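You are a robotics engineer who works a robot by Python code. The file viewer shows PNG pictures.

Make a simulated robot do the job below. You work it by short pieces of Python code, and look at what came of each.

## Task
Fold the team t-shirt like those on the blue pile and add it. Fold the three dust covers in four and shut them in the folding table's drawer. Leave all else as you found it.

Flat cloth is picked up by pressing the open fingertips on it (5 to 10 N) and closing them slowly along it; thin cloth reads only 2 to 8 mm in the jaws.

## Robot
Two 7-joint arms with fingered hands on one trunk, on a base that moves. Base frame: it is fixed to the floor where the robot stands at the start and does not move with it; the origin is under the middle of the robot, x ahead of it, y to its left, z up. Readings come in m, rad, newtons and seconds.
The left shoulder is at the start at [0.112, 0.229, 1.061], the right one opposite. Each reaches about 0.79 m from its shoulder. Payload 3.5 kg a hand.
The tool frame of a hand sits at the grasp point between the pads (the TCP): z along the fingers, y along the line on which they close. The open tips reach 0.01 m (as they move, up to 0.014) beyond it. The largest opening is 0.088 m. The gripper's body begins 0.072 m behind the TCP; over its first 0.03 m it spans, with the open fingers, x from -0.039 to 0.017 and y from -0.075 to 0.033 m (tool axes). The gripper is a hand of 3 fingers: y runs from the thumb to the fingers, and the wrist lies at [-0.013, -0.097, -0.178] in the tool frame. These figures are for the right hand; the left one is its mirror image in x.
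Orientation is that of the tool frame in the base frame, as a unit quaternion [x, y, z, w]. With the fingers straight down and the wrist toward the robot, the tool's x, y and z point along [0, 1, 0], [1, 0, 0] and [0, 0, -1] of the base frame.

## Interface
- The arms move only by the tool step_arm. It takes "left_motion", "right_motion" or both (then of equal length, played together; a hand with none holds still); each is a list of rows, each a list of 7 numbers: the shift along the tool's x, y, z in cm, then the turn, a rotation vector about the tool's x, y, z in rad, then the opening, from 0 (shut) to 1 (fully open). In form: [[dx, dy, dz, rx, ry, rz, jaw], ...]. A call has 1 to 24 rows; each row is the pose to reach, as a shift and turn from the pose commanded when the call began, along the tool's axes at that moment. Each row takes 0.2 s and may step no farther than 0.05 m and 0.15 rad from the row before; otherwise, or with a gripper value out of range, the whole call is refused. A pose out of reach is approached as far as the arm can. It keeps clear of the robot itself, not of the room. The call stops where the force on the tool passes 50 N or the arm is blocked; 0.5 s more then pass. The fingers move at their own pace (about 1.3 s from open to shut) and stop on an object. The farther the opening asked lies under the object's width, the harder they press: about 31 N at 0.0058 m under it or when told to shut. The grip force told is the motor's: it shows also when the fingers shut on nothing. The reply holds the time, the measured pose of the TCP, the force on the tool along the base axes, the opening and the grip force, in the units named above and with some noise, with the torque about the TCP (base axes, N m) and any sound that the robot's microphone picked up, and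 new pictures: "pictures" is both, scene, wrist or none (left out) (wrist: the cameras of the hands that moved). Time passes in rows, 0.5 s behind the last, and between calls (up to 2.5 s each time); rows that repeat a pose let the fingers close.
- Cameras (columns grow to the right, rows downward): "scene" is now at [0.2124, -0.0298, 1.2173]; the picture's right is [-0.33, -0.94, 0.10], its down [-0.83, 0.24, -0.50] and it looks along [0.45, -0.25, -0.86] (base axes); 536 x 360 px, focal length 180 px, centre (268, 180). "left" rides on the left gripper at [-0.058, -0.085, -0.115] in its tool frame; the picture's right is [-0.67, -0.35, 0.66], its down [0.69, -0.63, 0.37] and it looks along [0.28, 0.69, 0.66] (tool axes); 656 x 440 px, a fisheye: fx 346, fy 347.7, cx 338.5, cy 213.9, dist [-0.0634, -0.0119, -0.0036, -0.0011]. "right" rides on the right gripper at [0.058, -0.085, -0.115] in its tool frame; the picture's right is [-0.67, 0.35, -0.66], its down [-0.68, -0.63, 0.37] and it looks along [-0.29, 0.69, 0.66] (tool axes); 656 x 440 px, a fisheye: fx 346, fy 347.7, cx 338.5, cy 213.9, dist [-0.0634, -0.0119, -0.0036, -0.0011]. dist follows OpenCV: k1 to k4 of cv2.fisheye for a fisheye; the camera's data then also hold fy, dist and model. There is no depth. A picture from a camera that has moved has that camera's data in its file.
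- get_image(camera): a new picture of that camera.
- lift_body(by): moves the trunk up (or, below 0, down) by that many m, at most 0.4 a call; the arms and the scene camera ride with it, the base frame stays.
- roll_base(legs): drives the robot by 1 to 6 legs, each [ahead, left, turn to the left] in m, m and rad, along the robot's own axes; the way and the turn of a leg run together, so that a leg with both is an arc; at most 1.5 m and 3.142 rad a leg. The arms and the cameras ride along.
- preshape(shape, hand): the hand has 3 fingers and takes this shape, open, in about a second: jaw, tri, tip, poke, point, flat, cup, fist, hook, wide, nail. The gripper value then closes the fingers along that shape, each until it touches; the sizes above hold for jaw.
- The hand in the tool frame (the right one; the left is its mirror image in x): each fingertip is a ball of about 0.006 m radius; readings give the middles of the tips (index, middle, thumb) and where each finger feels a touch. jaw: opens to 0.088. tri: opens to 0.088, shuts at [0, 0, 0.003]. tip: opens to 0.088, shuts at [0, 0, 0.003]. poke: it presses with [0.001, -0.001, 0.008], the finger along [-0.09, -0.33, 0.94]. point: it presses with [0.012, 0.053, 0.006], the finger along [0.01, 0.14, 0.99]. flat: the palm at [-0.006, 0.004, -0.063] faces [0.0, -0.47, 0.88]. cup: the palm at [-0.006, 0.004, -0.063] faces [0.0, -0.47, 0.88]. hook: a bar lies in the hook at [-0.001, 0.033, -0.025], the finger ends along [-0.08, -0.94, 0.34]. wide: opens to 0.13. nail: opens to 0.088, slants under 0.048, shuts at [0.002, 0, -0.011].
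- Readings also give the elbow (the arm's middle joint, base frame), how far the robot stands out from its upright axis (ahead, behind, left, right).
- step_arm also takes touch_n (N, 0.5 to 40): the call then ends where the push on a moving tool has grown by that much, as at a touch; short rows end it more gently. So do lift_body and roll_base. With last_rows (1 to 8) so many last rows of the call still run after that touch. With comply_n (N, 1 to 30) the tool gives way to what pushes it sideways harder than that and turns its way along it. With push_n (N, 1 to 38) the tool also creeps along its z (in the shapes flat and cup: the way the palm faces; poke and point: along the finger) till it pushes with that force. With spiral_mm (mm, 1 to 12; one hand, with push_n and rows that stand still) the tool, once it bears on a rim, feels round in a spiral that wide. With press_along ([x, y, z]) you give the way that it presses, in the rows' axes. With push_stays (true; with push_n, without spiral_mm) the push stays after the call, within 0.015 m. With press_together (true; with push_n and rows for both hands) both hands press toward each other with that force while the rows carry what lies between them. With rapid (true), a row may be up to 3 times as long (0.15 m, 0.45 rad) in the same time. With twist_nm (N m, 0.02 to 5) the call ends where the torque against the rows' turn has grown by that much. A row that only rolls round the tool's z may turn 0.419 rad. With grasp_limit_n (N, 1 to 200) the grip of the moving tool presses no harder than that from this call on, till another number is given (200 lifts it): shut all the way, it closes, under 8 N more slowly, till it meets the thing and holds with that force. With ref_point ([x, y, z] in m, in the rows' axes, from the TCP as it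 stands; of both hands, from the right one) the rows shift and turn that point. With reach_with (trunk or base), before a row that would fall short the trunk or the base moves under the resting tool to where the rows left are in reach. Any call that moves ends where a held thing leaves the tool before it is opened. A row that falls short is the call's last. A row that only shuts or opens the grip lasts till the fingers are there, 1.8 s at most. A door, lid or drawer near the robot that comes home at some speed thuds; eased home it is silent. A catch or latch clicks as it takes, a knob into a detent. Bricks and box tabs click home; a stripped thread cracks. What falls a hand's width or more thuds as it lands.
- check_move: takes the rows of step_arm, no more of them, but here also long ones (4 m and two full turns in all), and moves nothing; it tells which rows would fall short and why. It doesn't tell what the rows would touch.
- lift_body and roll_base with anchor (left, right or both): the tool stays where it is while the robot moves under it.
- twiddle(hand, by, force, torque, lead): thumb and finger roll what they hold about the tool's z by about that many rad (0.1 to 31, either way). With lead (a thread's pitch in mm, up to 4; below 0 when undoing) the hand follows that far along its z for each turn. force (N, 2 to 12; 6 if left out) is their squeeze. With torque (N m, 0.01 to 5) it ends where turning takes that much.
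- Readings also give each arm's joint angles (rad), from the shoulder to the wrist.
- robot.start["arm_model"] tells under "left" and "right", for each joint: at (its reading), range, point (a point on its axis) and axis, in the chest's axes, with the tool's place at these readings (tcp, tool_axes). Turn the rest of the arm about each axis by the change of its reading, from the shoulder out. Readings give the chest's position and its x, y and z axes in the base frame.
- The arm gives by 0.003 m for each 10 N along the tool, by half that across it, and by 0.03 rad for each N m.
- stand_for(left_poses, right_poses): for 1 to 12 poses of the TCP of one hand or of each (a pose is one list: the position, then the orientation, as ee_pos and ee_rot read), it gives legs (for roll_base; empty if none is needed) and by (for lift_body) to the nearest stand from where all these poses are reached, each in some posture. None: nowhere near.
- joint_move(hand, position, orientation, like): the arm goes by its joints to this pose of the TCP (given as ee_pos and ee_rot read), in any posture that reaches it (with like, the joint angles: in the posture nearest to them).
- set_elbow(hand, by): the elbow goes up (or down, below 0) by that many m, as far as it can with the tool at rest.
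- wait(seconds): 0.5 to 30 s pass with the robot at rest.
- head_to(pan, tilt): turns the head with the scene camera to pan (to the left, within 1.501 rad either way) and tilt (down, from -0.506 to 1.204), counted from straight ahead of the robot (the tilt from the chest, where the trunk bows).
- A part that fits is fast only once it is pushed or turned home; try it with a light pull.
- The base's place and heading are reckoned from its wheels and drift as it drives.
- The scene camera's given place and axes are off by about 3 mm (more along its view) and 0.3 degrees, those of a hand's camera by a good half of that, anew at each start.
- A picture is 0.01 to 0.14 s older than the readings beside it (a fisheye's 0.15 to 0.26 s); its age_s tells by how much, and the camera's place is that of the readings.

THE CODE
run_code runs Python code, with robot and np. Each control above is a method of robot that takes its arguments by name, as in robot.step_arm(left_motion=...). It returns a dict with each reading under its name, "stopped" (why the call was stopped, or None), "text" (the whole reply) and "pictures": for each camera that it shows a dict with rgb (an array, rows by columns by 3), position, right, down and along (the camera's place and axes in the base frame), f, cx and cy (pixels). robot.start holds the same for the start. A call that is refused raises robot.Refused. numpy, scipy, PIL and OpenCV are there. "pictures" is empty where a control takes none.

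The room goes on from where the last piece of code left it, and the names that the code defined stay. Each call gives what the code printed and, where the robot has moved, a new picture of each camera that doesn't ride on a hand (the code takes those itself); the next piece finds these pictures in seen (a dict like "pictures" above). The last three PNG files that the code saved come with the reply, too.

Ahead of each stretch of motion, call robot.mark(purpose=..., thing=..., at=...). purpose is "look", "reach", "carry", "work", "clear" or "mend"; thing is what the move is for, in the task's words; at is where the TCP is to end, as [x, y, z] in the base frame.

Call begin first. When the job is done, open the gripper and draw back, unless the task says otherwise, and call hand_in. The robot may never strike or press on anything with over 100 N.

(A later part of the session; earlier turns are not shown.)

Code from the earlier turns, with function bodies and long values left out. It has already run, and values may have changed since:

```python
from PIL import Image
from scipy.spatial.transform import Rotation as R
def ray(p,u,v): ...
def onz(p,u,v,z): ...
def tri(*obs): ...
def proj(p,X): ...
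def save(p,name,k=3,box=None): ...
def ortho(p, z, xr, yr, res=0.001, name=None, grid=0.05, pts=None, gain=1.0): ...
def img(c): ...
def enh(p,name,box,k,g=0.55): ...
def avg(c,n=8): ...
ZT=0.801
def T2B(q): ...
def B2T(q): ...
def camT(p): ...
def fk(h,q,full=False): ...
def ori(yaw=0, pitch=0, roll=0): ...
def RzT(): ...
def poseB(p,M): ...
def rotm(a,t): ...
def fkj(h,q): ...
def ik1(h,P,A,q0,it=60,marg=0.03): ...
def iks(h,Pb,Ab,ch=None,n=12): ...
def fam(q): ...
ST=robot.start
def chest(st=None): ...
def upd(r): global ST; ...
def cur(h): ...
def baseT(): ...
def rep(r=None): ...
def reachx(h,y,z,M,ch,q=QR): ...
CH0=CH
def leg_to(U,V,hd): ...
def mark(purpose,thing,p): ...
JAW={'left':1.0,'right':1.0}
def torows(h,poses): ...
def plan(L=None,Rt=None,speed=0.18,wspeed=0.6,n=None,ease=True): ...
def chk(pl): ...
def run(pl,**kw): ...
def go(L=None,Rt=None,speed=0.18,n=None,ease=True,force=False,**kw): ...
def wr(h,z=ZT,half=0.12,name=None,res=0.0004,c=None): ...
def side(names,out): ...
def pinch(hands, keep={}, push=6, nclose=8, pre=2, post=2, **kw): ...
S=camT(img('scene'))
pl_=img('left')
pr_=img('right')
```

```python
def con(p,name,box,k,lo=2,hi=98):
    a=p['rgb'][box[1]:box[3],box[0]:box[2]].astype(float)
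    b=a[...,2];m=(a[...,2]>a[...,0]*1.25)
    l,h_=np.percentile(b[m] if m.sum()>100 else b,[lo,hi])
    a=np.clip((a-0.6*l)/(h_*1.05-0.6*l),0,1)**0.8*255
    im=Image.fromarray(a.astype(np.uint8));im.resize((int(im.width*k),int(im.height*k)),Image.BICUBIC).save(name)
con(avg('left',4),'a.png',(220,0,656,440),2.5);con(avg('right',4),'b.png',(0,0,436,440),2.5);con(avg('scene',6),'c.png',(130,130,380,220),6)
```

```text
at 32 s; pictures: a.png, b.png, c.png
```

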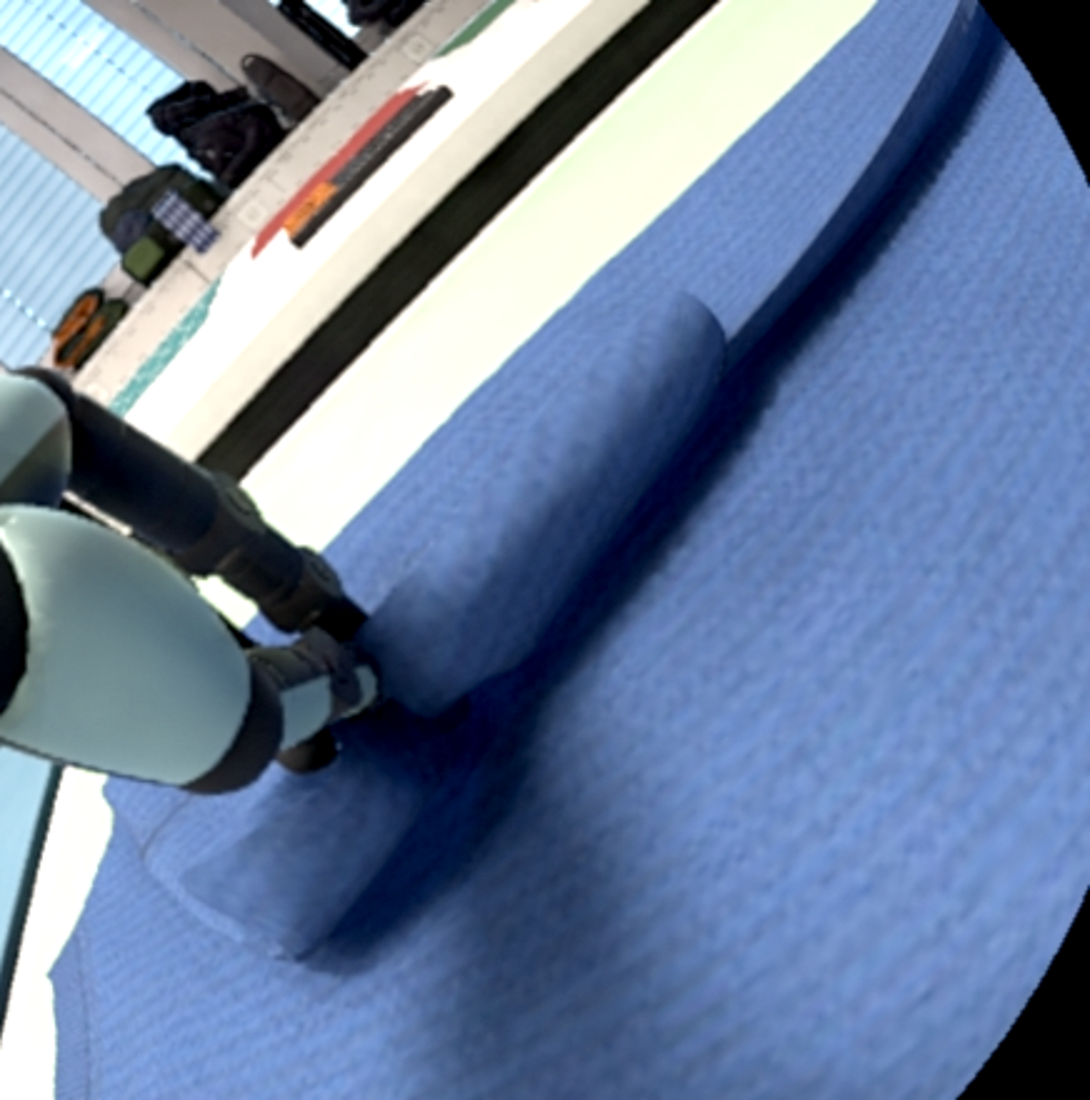

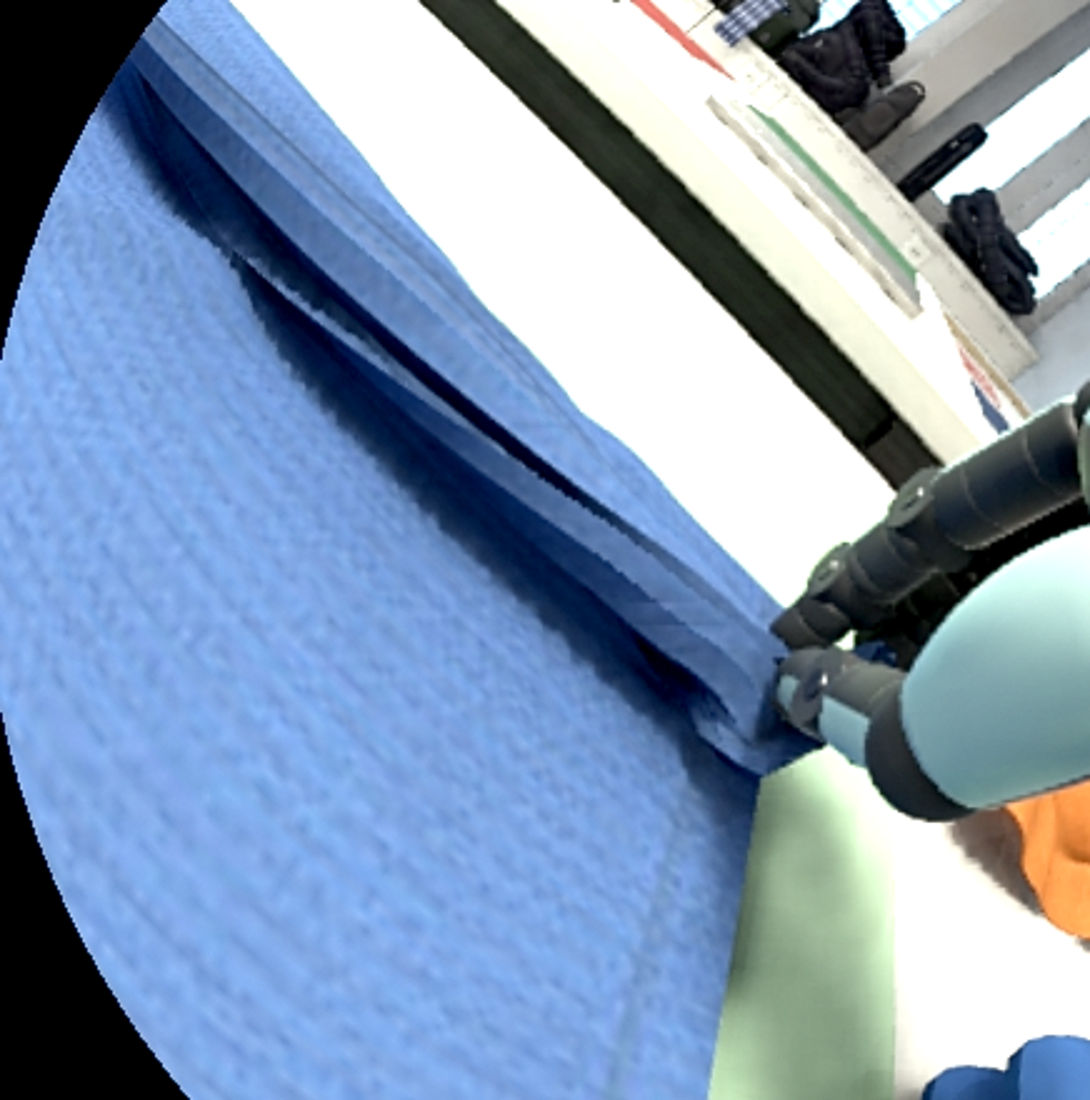

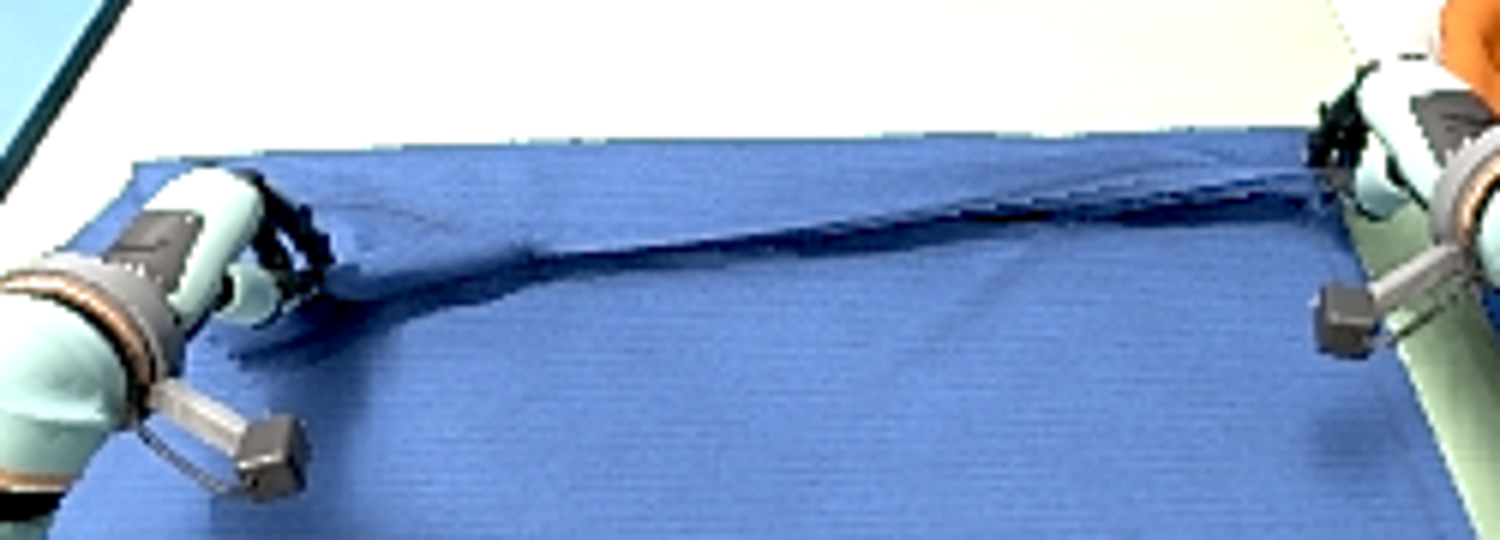

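```python
mark('work','team t-shirt',[0.35,0.556,0.83])
r=go([([0.35,0.556,0.83],ori(-22,20))],[([0.408,0.058,0.827],ori(0,25))],speed=0.08);rep()
S=camT(avg('scene',4));con(S,'a.png',(130,130,380,220),6);ortho(S,ZT+0.008,(0,0.8),(-0.05,0.85),res=0.001,name='c.png')
con(img('left'),'t1.jpg',(220,0,656,440),1.6);con(img('right'),'t2.jpg',(0,0,436,440),1.6);side(['t1.jpg','t2.jpg'],'b.png')
```

```text
t 33.8 stopped: None | base [-0.163  0.325 -8.522]
  left [0.3498 0.5545 0.8311] yaw -22 z [ 0.32 -0.13 -0.94] F [0.0, 0.2, 0.8] open 0.0 grip 31.0 q [ 0.82  1.92 -0.98  2.46  0.26 -0.67  1.88] el [0.07 0.82 1.12]
  right [0.4099 0.059  0.8258] yaw -0 z [ 0.42 -0.   -0.91] F [0.1, 1.0, -0.4] open 0.0036 grip 30.7 q [ 1.12  1.16 -0.97  2.11  0.61 -1.25  1.67] el [ 0.07 -0.18  0.97]
  >> left joints allow a turn about the tool's z of: [0.349, -0.175]
  >> right joints allow a turn about the tool's z of: [2.094, -0.873]
at 34 s; pictures: scene, a.png, c.png, b.png
```

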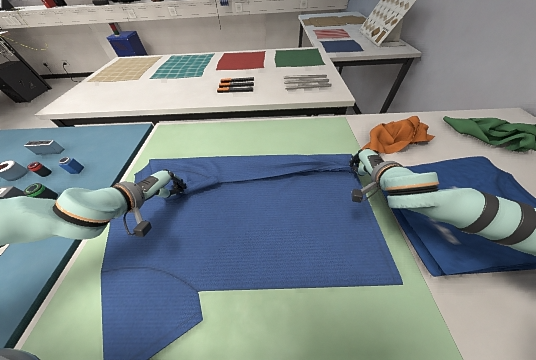

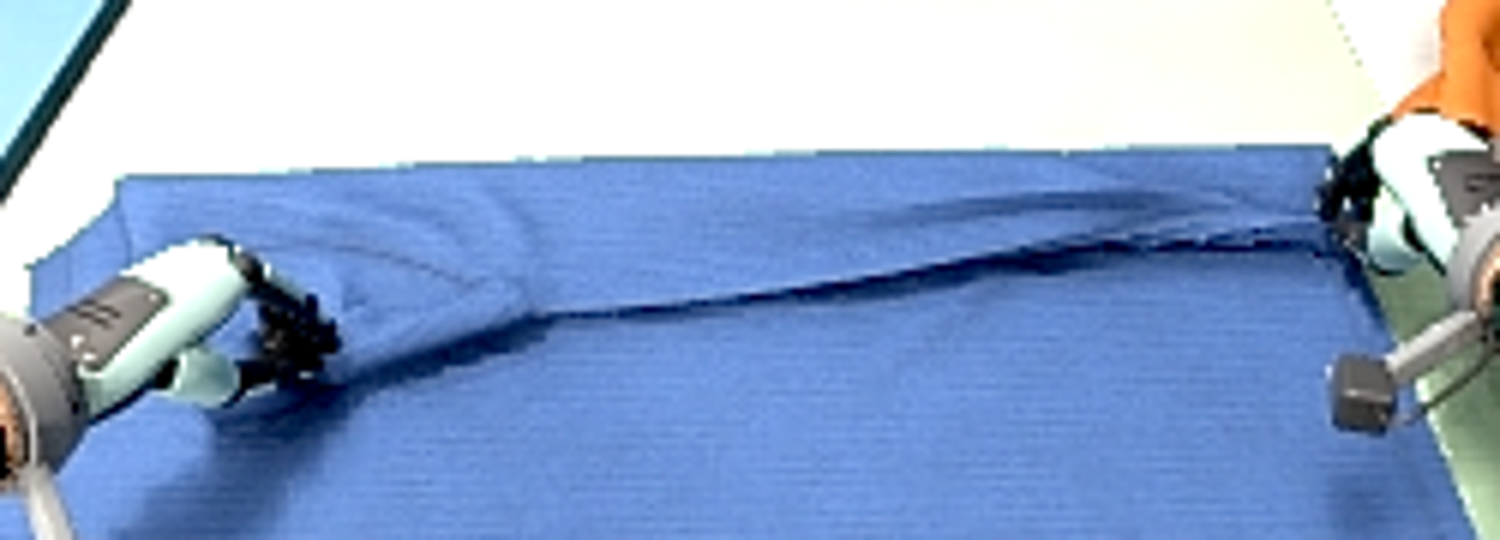

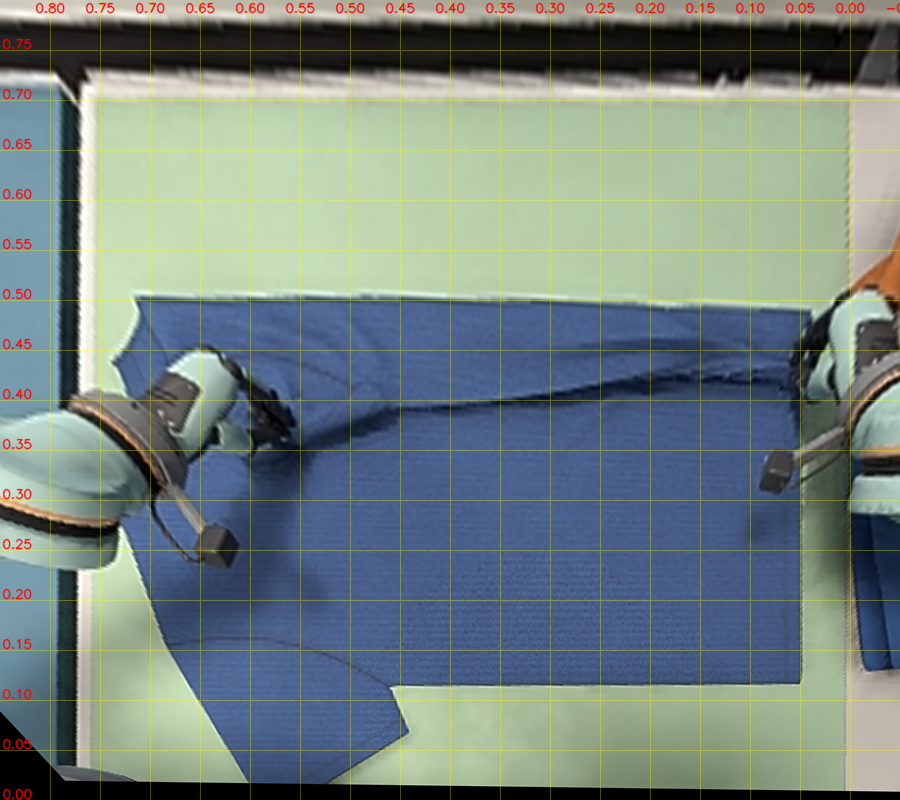

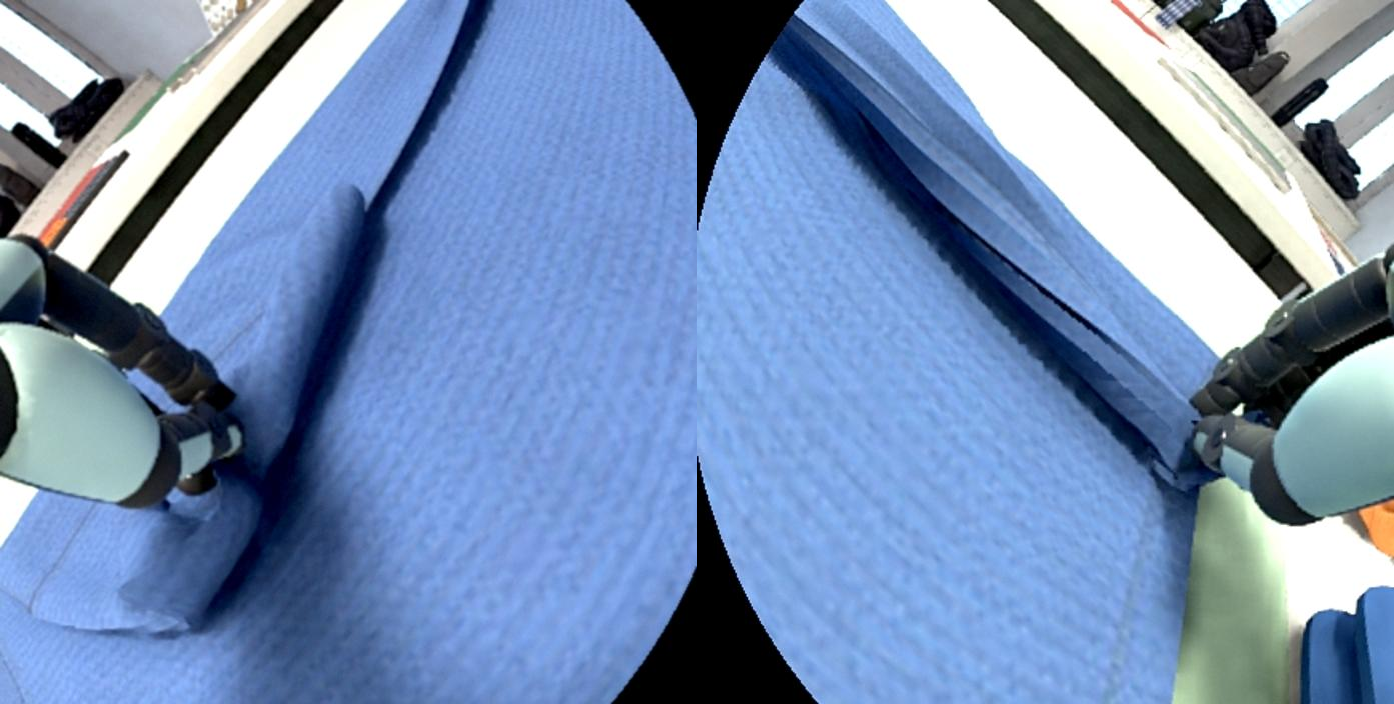

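```python
mark('clear','team t-shirt',[0.36,0.57,0.93])
r=go([([0.349,0.556,0.833],None,0.4)],[([0.409,0.058,0.828],None,0.4)],n=4,ease=False)
r=go([([0.345,0.56,0.86],ori(-25,12),0.5),([0.36,0.58,0.95],ori(-35,0))],[([0.402,0.056,0.858],ori(0,20),0.5),([0.37,0.05,0.95],ori(20,0))],speed=0.15);rep()
S=camT(avg('scene',4));con(S,'a.png',(130,130,380,220),6);ortho(S,ZT+0.006,(0,0.8),(-0.05,0.85),res=0.001,name='c.png')
con(img('left'),'t1.jpg',(220,0,656,440),1.6);con(img('right'),'t2.jpg',(0,0,436,440),1.6);side(['t1.jpg','t2.jpg'],'b.png')
```

```text
t 38.8 stopped: None | base [-0.163  0.325 -8.522]
  left [0.3614 0.58   0.9484] yaw -35 z [ 0.01  0.   -1.  ] F [-0.2, 0.5, 0.4] open 0.0431 grip 0.2 q [ 1.01  2.   -0.62  2.15  2.11 -0.95  0.41] el [0.05 0.81 1.15]
  right [0.3701 0.0494 0.9487] yaw 20 z [ 0.    0.01 -1.  ] F [0.6, -0.8, -0.2] open 0.0437 grip 0.1 q [ 1.57  1.36 -0.96  1.95  1.82 -1.35  0.9 ] el [ 0.07 -0.19  1.08]
  >> left joints allow a turn about the tool's z of: [1.222, -1.396]
  >> right joints allow a turn about the tool's z of: [2.269, -1.396]
at 39 s; pictures: scene, a.png, c.png, b.png
```

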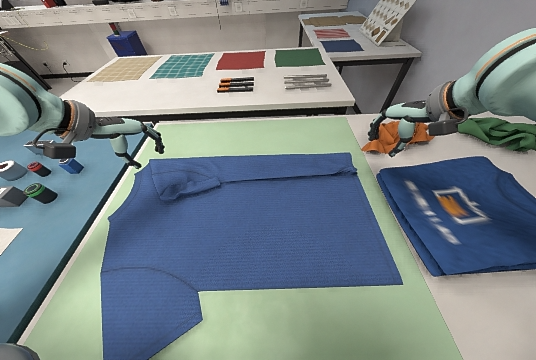

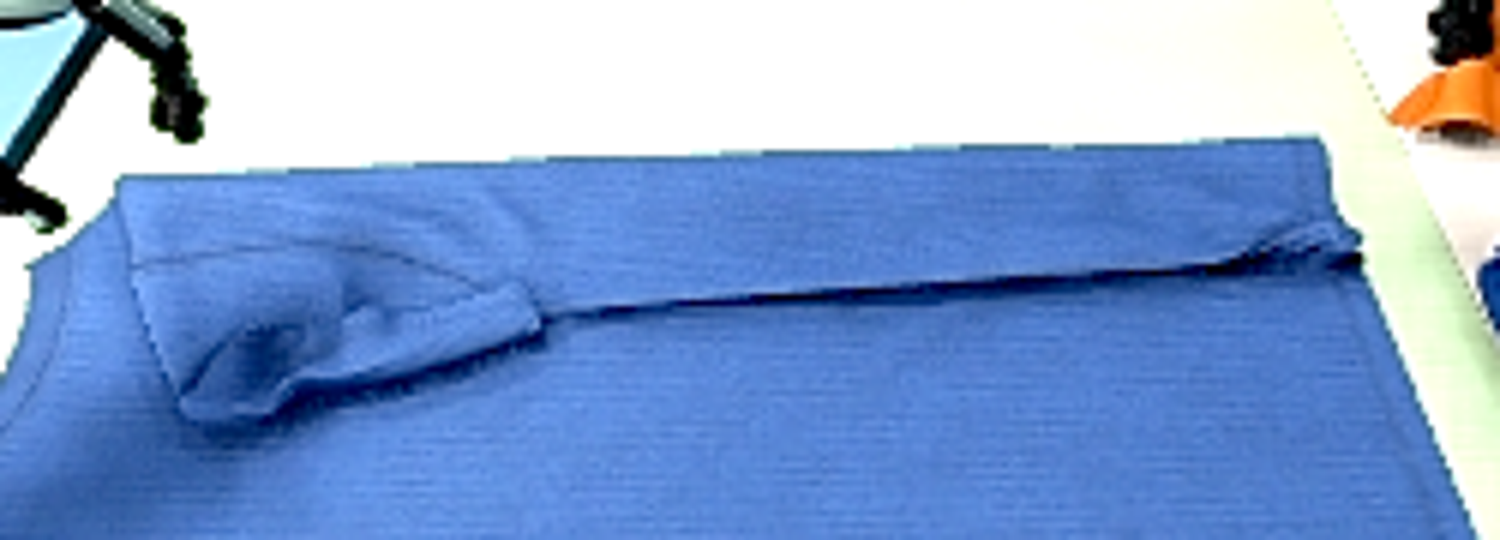

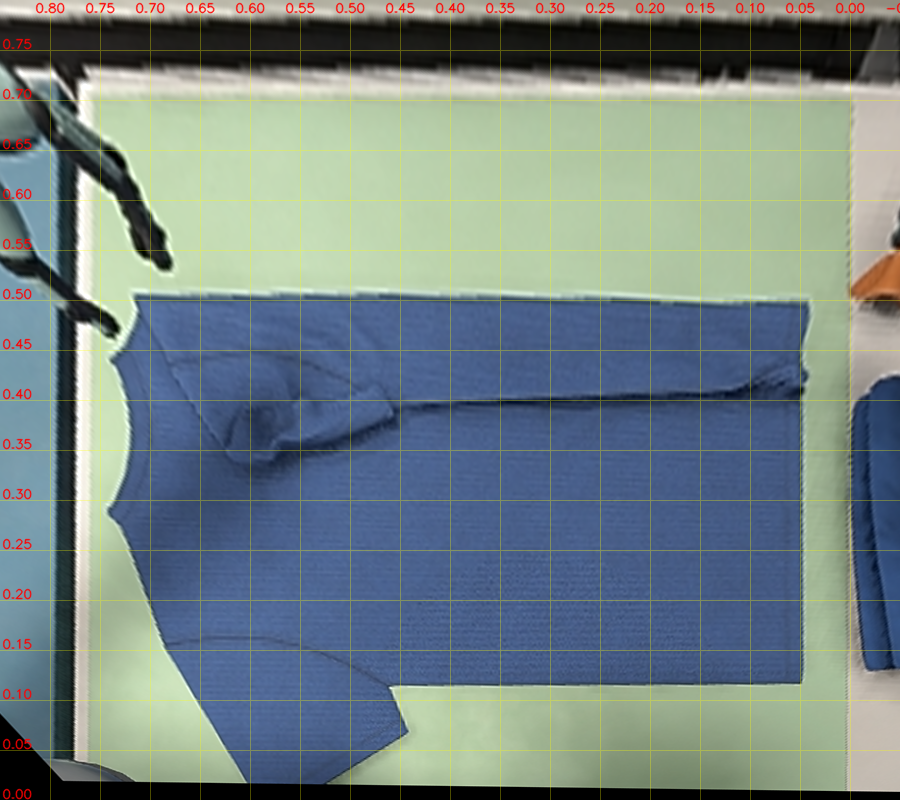

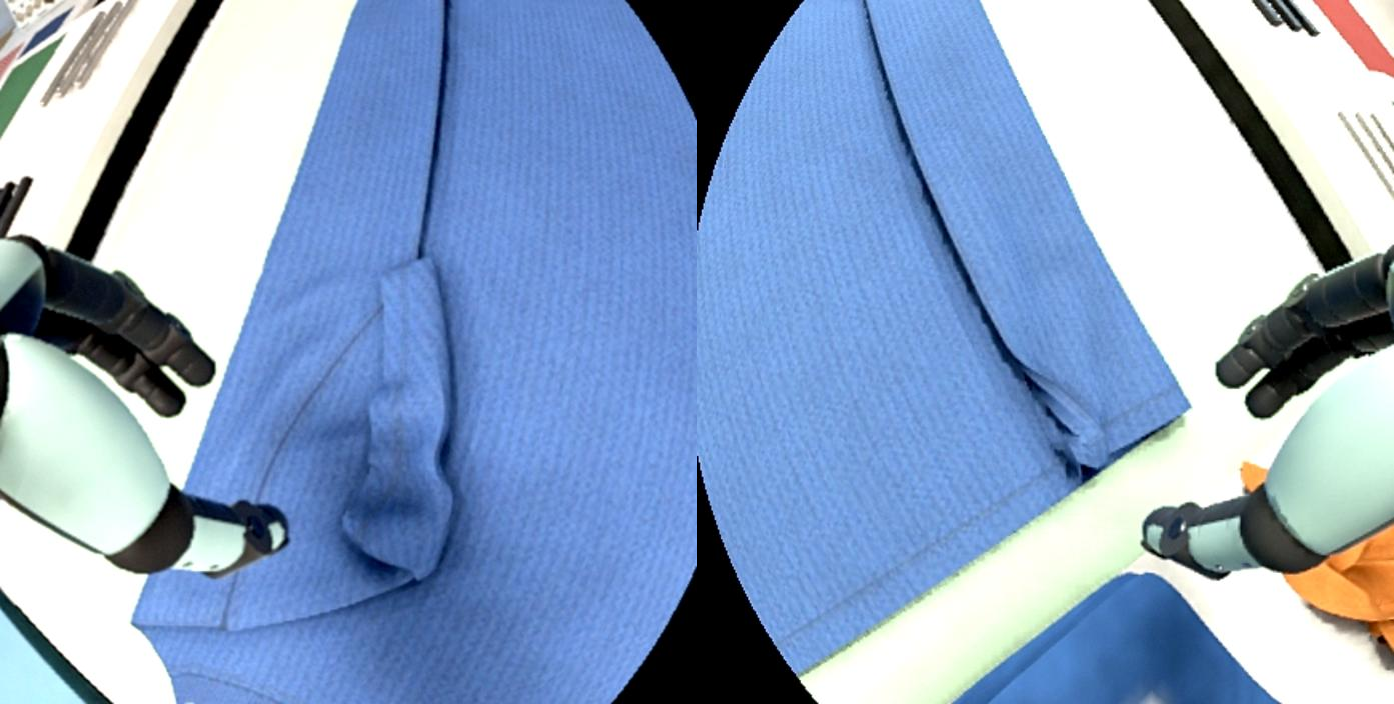

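```python
Lp=camT(avg('left',6));S=camT(avg('scene',8))
con(Lp,'a.png',(380,140,540,390),4.5);con(S,'b.png',(145,150,235,210),13)
ortho(Lp,0.812,(0.28,0.52),(0.42,0.72),res=0.0003,name='c.png',grid=0.02,gain=1.5)
```

```text
at 39 s; pictures: a.png, b.png, c.png
```

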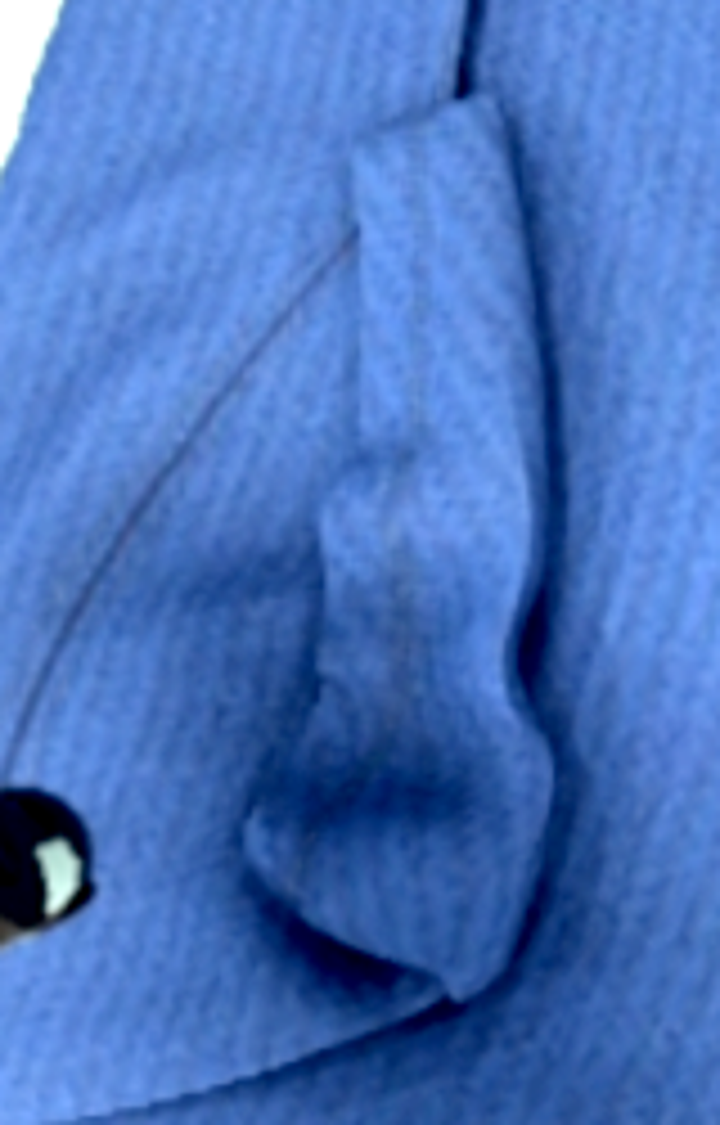

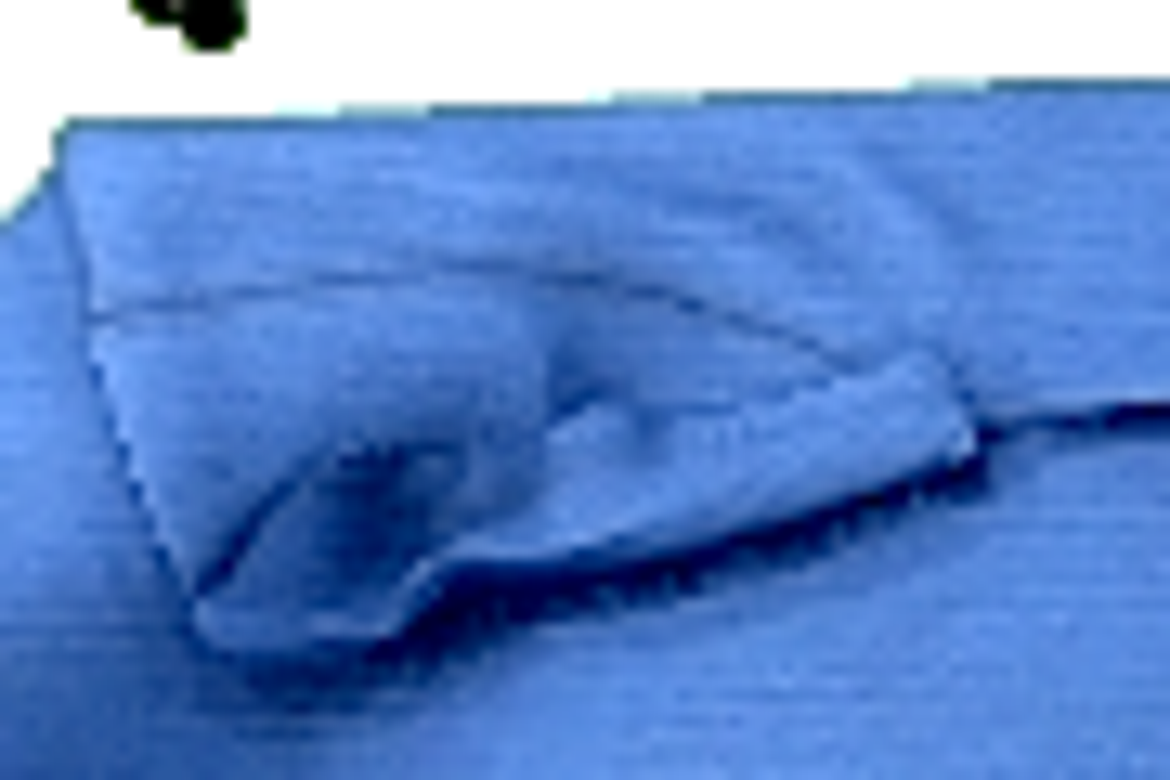

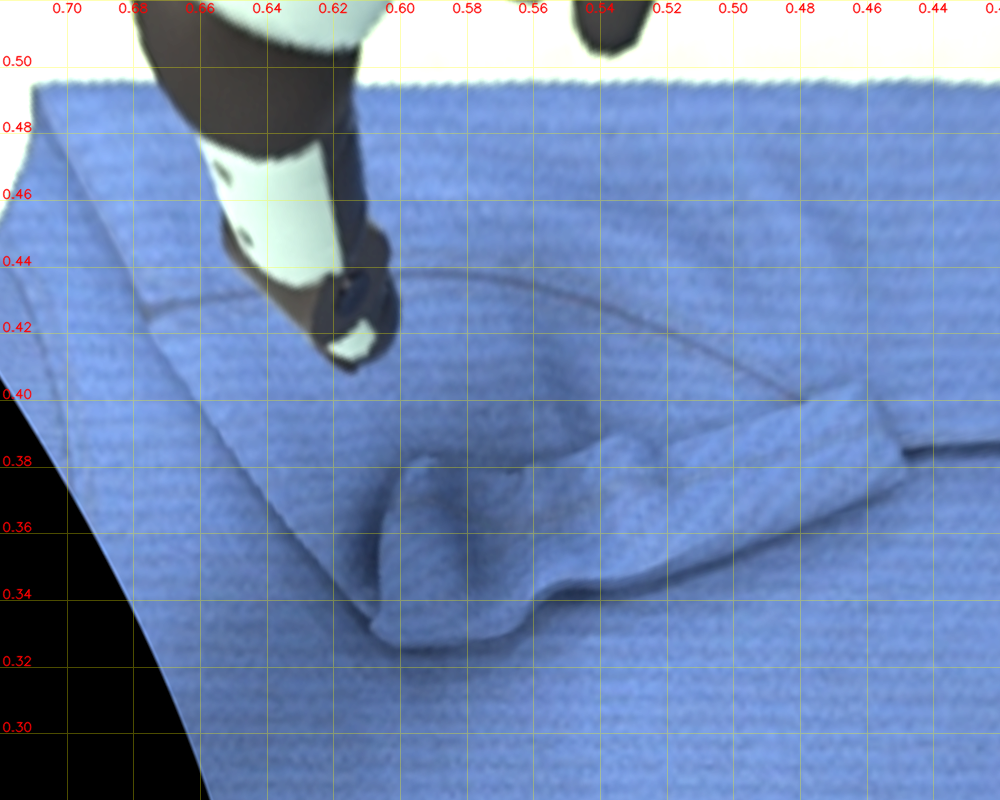

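```python
def l_(x,y):return (Lp,380+x/4.5,140+y/4.5)
def s_(x,y):return (S,145+x/13,150+y/13)
print('cuff corner',tri(l_(353,150),s_(920,350)))
print('tip',tri(l_(247,835),s_(340,450)))
print('bump',tri(l_(325,500),s_(600,402)))
print('nose L',tri(l_(455,1000),s_(195,603)))
print('nose R',tri(l_(490,95),s_(975,455)))
print('seam@cuff',tri(l_(357,232),s_(850,368)))
print('seam end',tri((Lp,220+228/1.6,628/1.6),s_(92,322)))
print('fold corner',tri((Lp,220+133/1.6,623/1.6),s_(62,122)))
```

```text
cuff corner (array([0.4001, 0.467 , 0.822 ]), [0.001, 0.001])
tip (array([0.378 , 0.5936, 0.8215]), [0.0011, 0.0011])
bump (array([0.3834, 0.5347, 0.8268]), [0.002, 0.002])
nose L (array([0.329 , 0.6052, 0.832 ]), [0.0035, 0.0035])
nose R (array([0.3744, 0.4515, 0.8175]), [0.0001, 0.0001])
seam@cuff (array([0.396 , 0.4828, 0.8206]), [0.0016, 0.0016])
seam end (array([0.4266, 0.6751, 0.8103]), [0.0027, 0.0027])
fold corner (array([0.4991, 0.7119, 0.8071]), [0.0023, 0.0023])
at 39 s; pictures: none, as the robot has not moved
```

```python
mark('work','team t-shirt',[0.27,0.51,0.82])
M=ori(-76)
r=go([([0.41,0.55,0.86],M,0.75),([0.412,0.548,0.8205],M)],speed=0.15)
r=go([([0.35,0.535,0.8195],),([0.275,0.51,0.8165],),([0.255,0.505,0.83],),([0.25,0.52,0.93],)],speed=0.10);rep()
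S=camT(avg('scene',4));con(S,'a.png',(80,130,380,250),5);ortho(S,ZT+0.006,(0,0.8),(-0.05,0.85),res=0.001,name='c.png')
con(img('left'),'b.png',(0,0,656,440),1.6)
```

```text
t 44.5 stopped: None | base [-0.163  0.325 -8.522]
  left [0.2454 0.5172 0.9314] yaw -76 z [-0.01 -0.   -1.  ] F [-0.3, -0.1, -0.1] open 0.0662 grip 0.0 q [ 0.96  2.13 -0.61  2.39  2.65 -0.88 -0.48] el [0.03 0.81 1.18]
  right [0.3701 0.0495 0.9484] yaw 20 z [ 0.    0.01 -1.  ] F [0.3, -0.3, 0.4] open 0.0437 grip 0.0 q [ 1.58  1.37 -0.99  1.95  1.82 -1.33  0.89] el [ 0.07 -0.19  1.08]
  >> left joints allow a turn about the tool's z of: [0.698, -0.349]
at 44 s; pictures: scene, a.png, c.png, b.png
```

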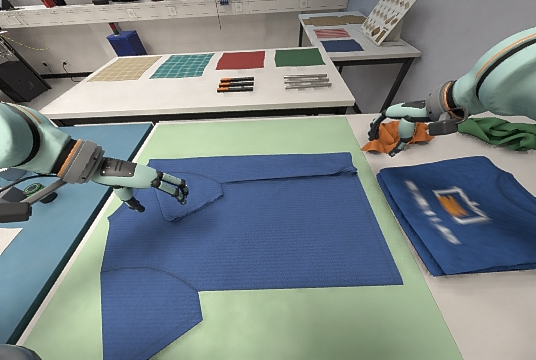

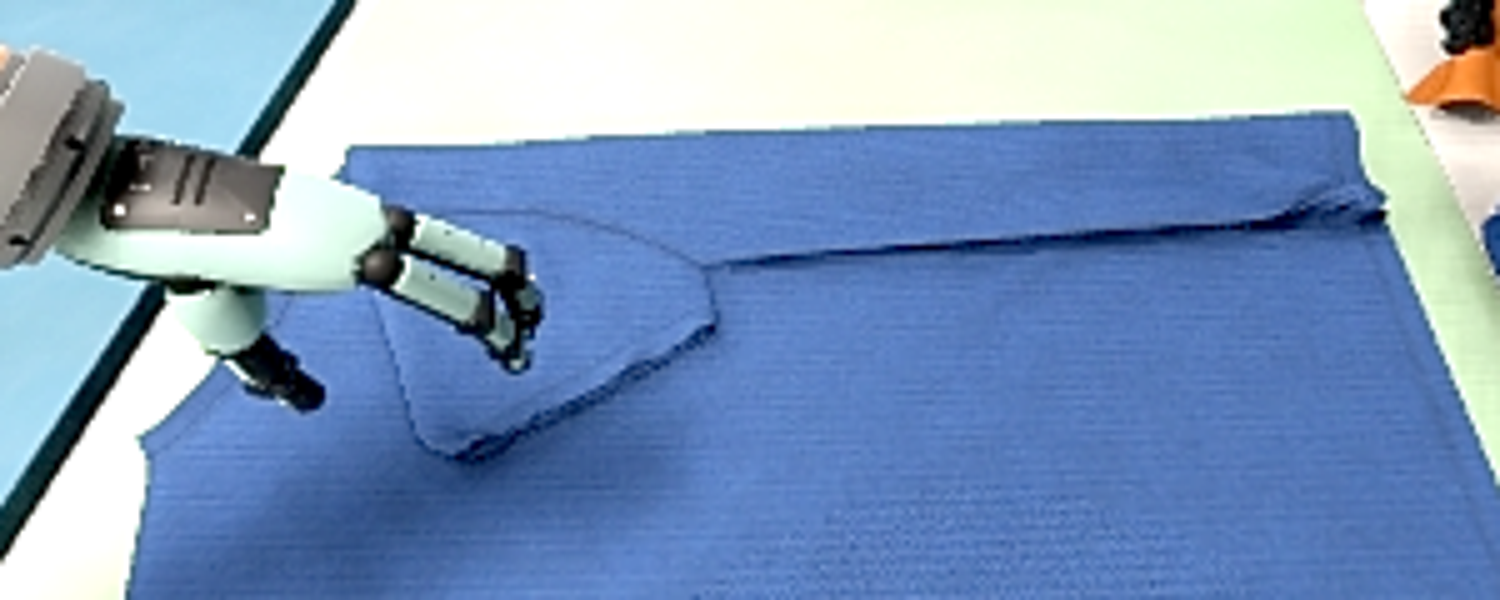

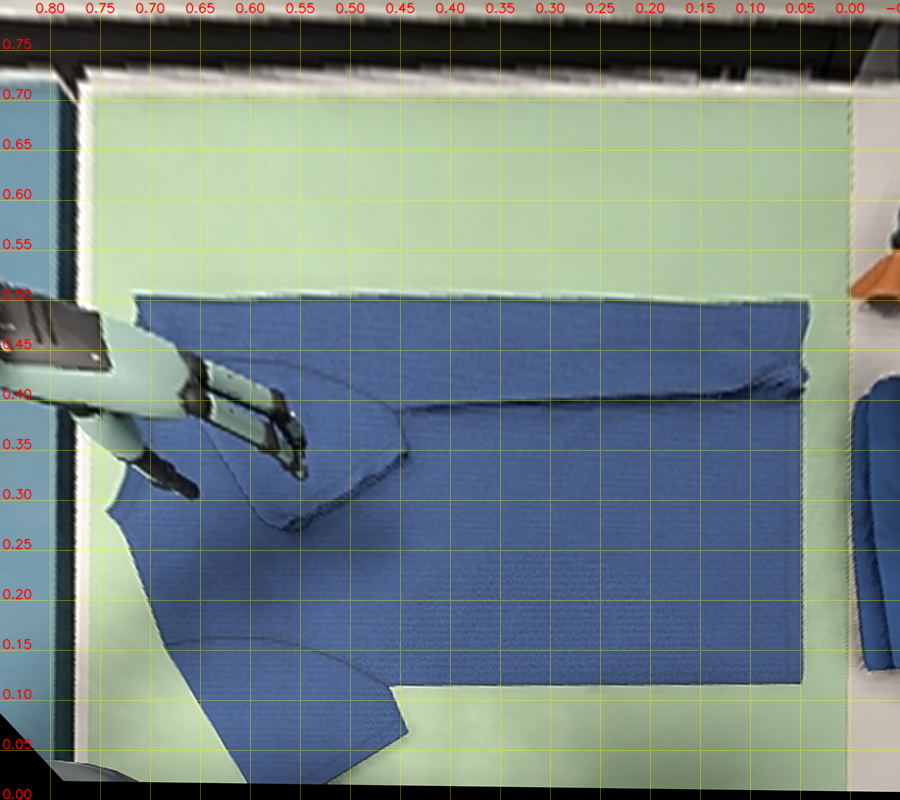

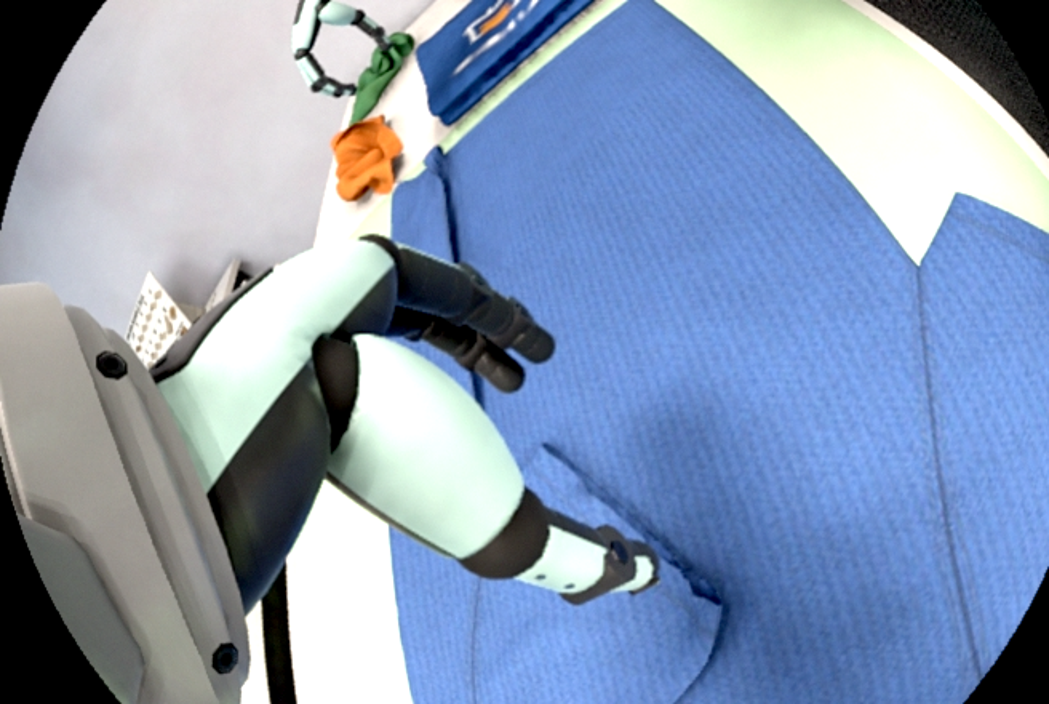

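```python
def chestat(b,ch=None):
    ch=ch or CH0;Rz=R.from_euler('z',b[2],degrees=True).as_matrix()
    return dict(p=Rz@ch['p']+np.array([b[0],b[1],0]),A=Rz@ch['A'])
def sim(h,poses,b,q0=None,ch=None,sub=4,verbose=False):
    c=chestat(b,ch);q=np.array(q0 if q0 is not None else ST[h+'_joint angles']);worst=0;el=9;prev=None;log=[]
    for p,M in poses:
        p=np.array(p,float)
        steps=[(p,M)] if prev is None else [(prev[0]+(p-prev[0])*t,prev[1]@R.from_rotvec(t*R.from_matrix(prev[1].T@M).as_rotvec()).as_matrix()) for t in np.linspace(0,1,sub+1)[1:]]
        for pp,MM in steps:
            q,e,pts=ik1(h,c['A'].T@(pp-c['p']),c['A'].T@MM,q,it=80);worst=max(worst,e);E=c['A']@pts[3]+c['p'];el=min(el,E[2])
        log.append((round(e,3),q.round(2),E.round(2)));prev=(p,M)
    if verbose:
        for l in log:print('    ',*l)
    return round(worst,3),round(el,2)
for bU in(-0.24,-0.28,-0.32):
  for bV in(0.27,0.32):
    b=(bU,bV,0)
    Lw=[([0.03,0.536,0.9],ori(-75)),([0.025,0.536,0.811],ori(-75)),([0.22,0.536,0.97],ori(-85,0,10)),([0.42,0.536,0.83],ori(-95,0,25))]
    Rw=[([0.125,0.07,0.9],ori(90)),([0.125,0.07,0.811],ori(90)),([0.22,0.07,0.9],ori(90)),([0.325,0.07,0.825],ori(90))]
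    print(b,sim('left',Lw,b,verbose=bV==0.27),sim('right',Rw,b))
```

```text
0.075 [ 1.24  2.25 -1.09  2.48  2.83 -1.04 -0.86] [-0.16  0.74  1.22]
     0.035 [ 0.43  2.2  -0.76  2.48  2.83 -0.51 -1.43] [-0.11  0.76  1.19]
     0.0 [-0.37  2.1   0.77  1.9   2.83 -1.14 -0.85] [-0.06  0.76  1.17]
     0.052 [-1.12  2.54  1.11  1.38  2.83 -0.71 -1.6 ] [0.06 0.69 1.12]
(-0.24, 0.27, 0) (np.float64(0.103), np.float64(1.12)) (np.float64(0.0), np.float64(1.0))
(-0.24, 0.32, 0) (np.float64(0.057), np.float64(1.12)) (np.float64(0.0), np.float64(1.01))
     0.012 [ 0.85  2.35 -0.76  2.48  2.83 -0.8  -1.07] [-0.2   0.76  1.2 ]
     0.007 [ 0.27  2.23 -0.54  2.48  2.83 -0.41 -1.4 ] [-0.14  0.75  1.2 ]
     0.0 [-0.77  2.19  1.14  1.72  2.83 -1.19 -0.87] [-0.07  0.75  1.16]
     0.079 [-1.12  2.54  1.12  1.35  2.83 -0.68 -1.63] [0.02 0.69 1.12]
(-0.28, 0.27, 0) (np.float64(0.079), np.float64(1.12)) (np.float64(0.0), np.float64(1.0))
(-0.28, 0.32, 0) (np.float64(0.085), np.float64(1.12)) (np.float64(0.0), np.float64(1.0))
     0.0 [ 0.99  2.16 -0.8   2.41  2.72 -0.86 -0.79] [-0.21  0.77  1.18]
     0.0 [ 0.81  1.99 -0.91  2.42  2.34 -0.62 -0.81] [-0.18  0.79  1.13]
     0.0 [ 1.37  1.45 -0.72  1.69  2.54 -1.56 -0.48] [-0.05  0.76  1.07]
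     0.0 [ 1.55  0.7  -0.68  0.38  2.25 -1.6  -1.47] [0.08 0.59 1.  ]
(-0.32, 0.27, 0) (np.float64(0.0), np.float64(1.0)) (np.float64(0.0), np.float64(1.0))
(-0.32, 0.32, 0) (np.float64(0.0), np.float64(0.97)) (np.float64(0.0), np.float64(1.0))
at 44 s; pictures: none, as the robot has not moved
```

```python
mark('reach','team t-shirt',[0.06,0.56,0.93])
r=upd(robot.roll_base(legs=[leg_to(-0.315,0.31,0)]));rep()
S=camT(avg('scene',4));ortho(S,ZT+0.002,(-0.1,0.6),(-0.05,0.85),res=0.0008,name='c.png')
Lp=camT(img('left'));ortho(Lp,ZT+0.002,(-0.06,0.24),(0.38,0.72),res=0.0004,name='a.png',grid=0.02)
Rp=camT(img('right'));save(Rp,'b.png',1.5)
```

```text
t 46.5 stopped: None | base [-0.317  0.31  -0.558]
  left [0.0606 0.5586 0.9308] yaw -68 z [-0.01 -0.   -1.  ] F [0.0, -0.5, -0.6] open 0.0662 grip 0.0 q [ 0.96  2.13 -0.61  2.38  2.65 -0.89 -0.48] el [-0.2   0.81  1.17]
  right [0.2494 0.1138 0.9481] yaw 28 z [ 0.    0.01 -1.  ] F [-0.5, 0.2, 0.4] open 0.0437 grip 0.0 q [ 1.58  1.37 -0.99  1.95  1.82 -1.33  0.9 ] el [-0.02 -0.16  1.08]
at 46 s; pictures: scene, c.png, a.png, b.png
```

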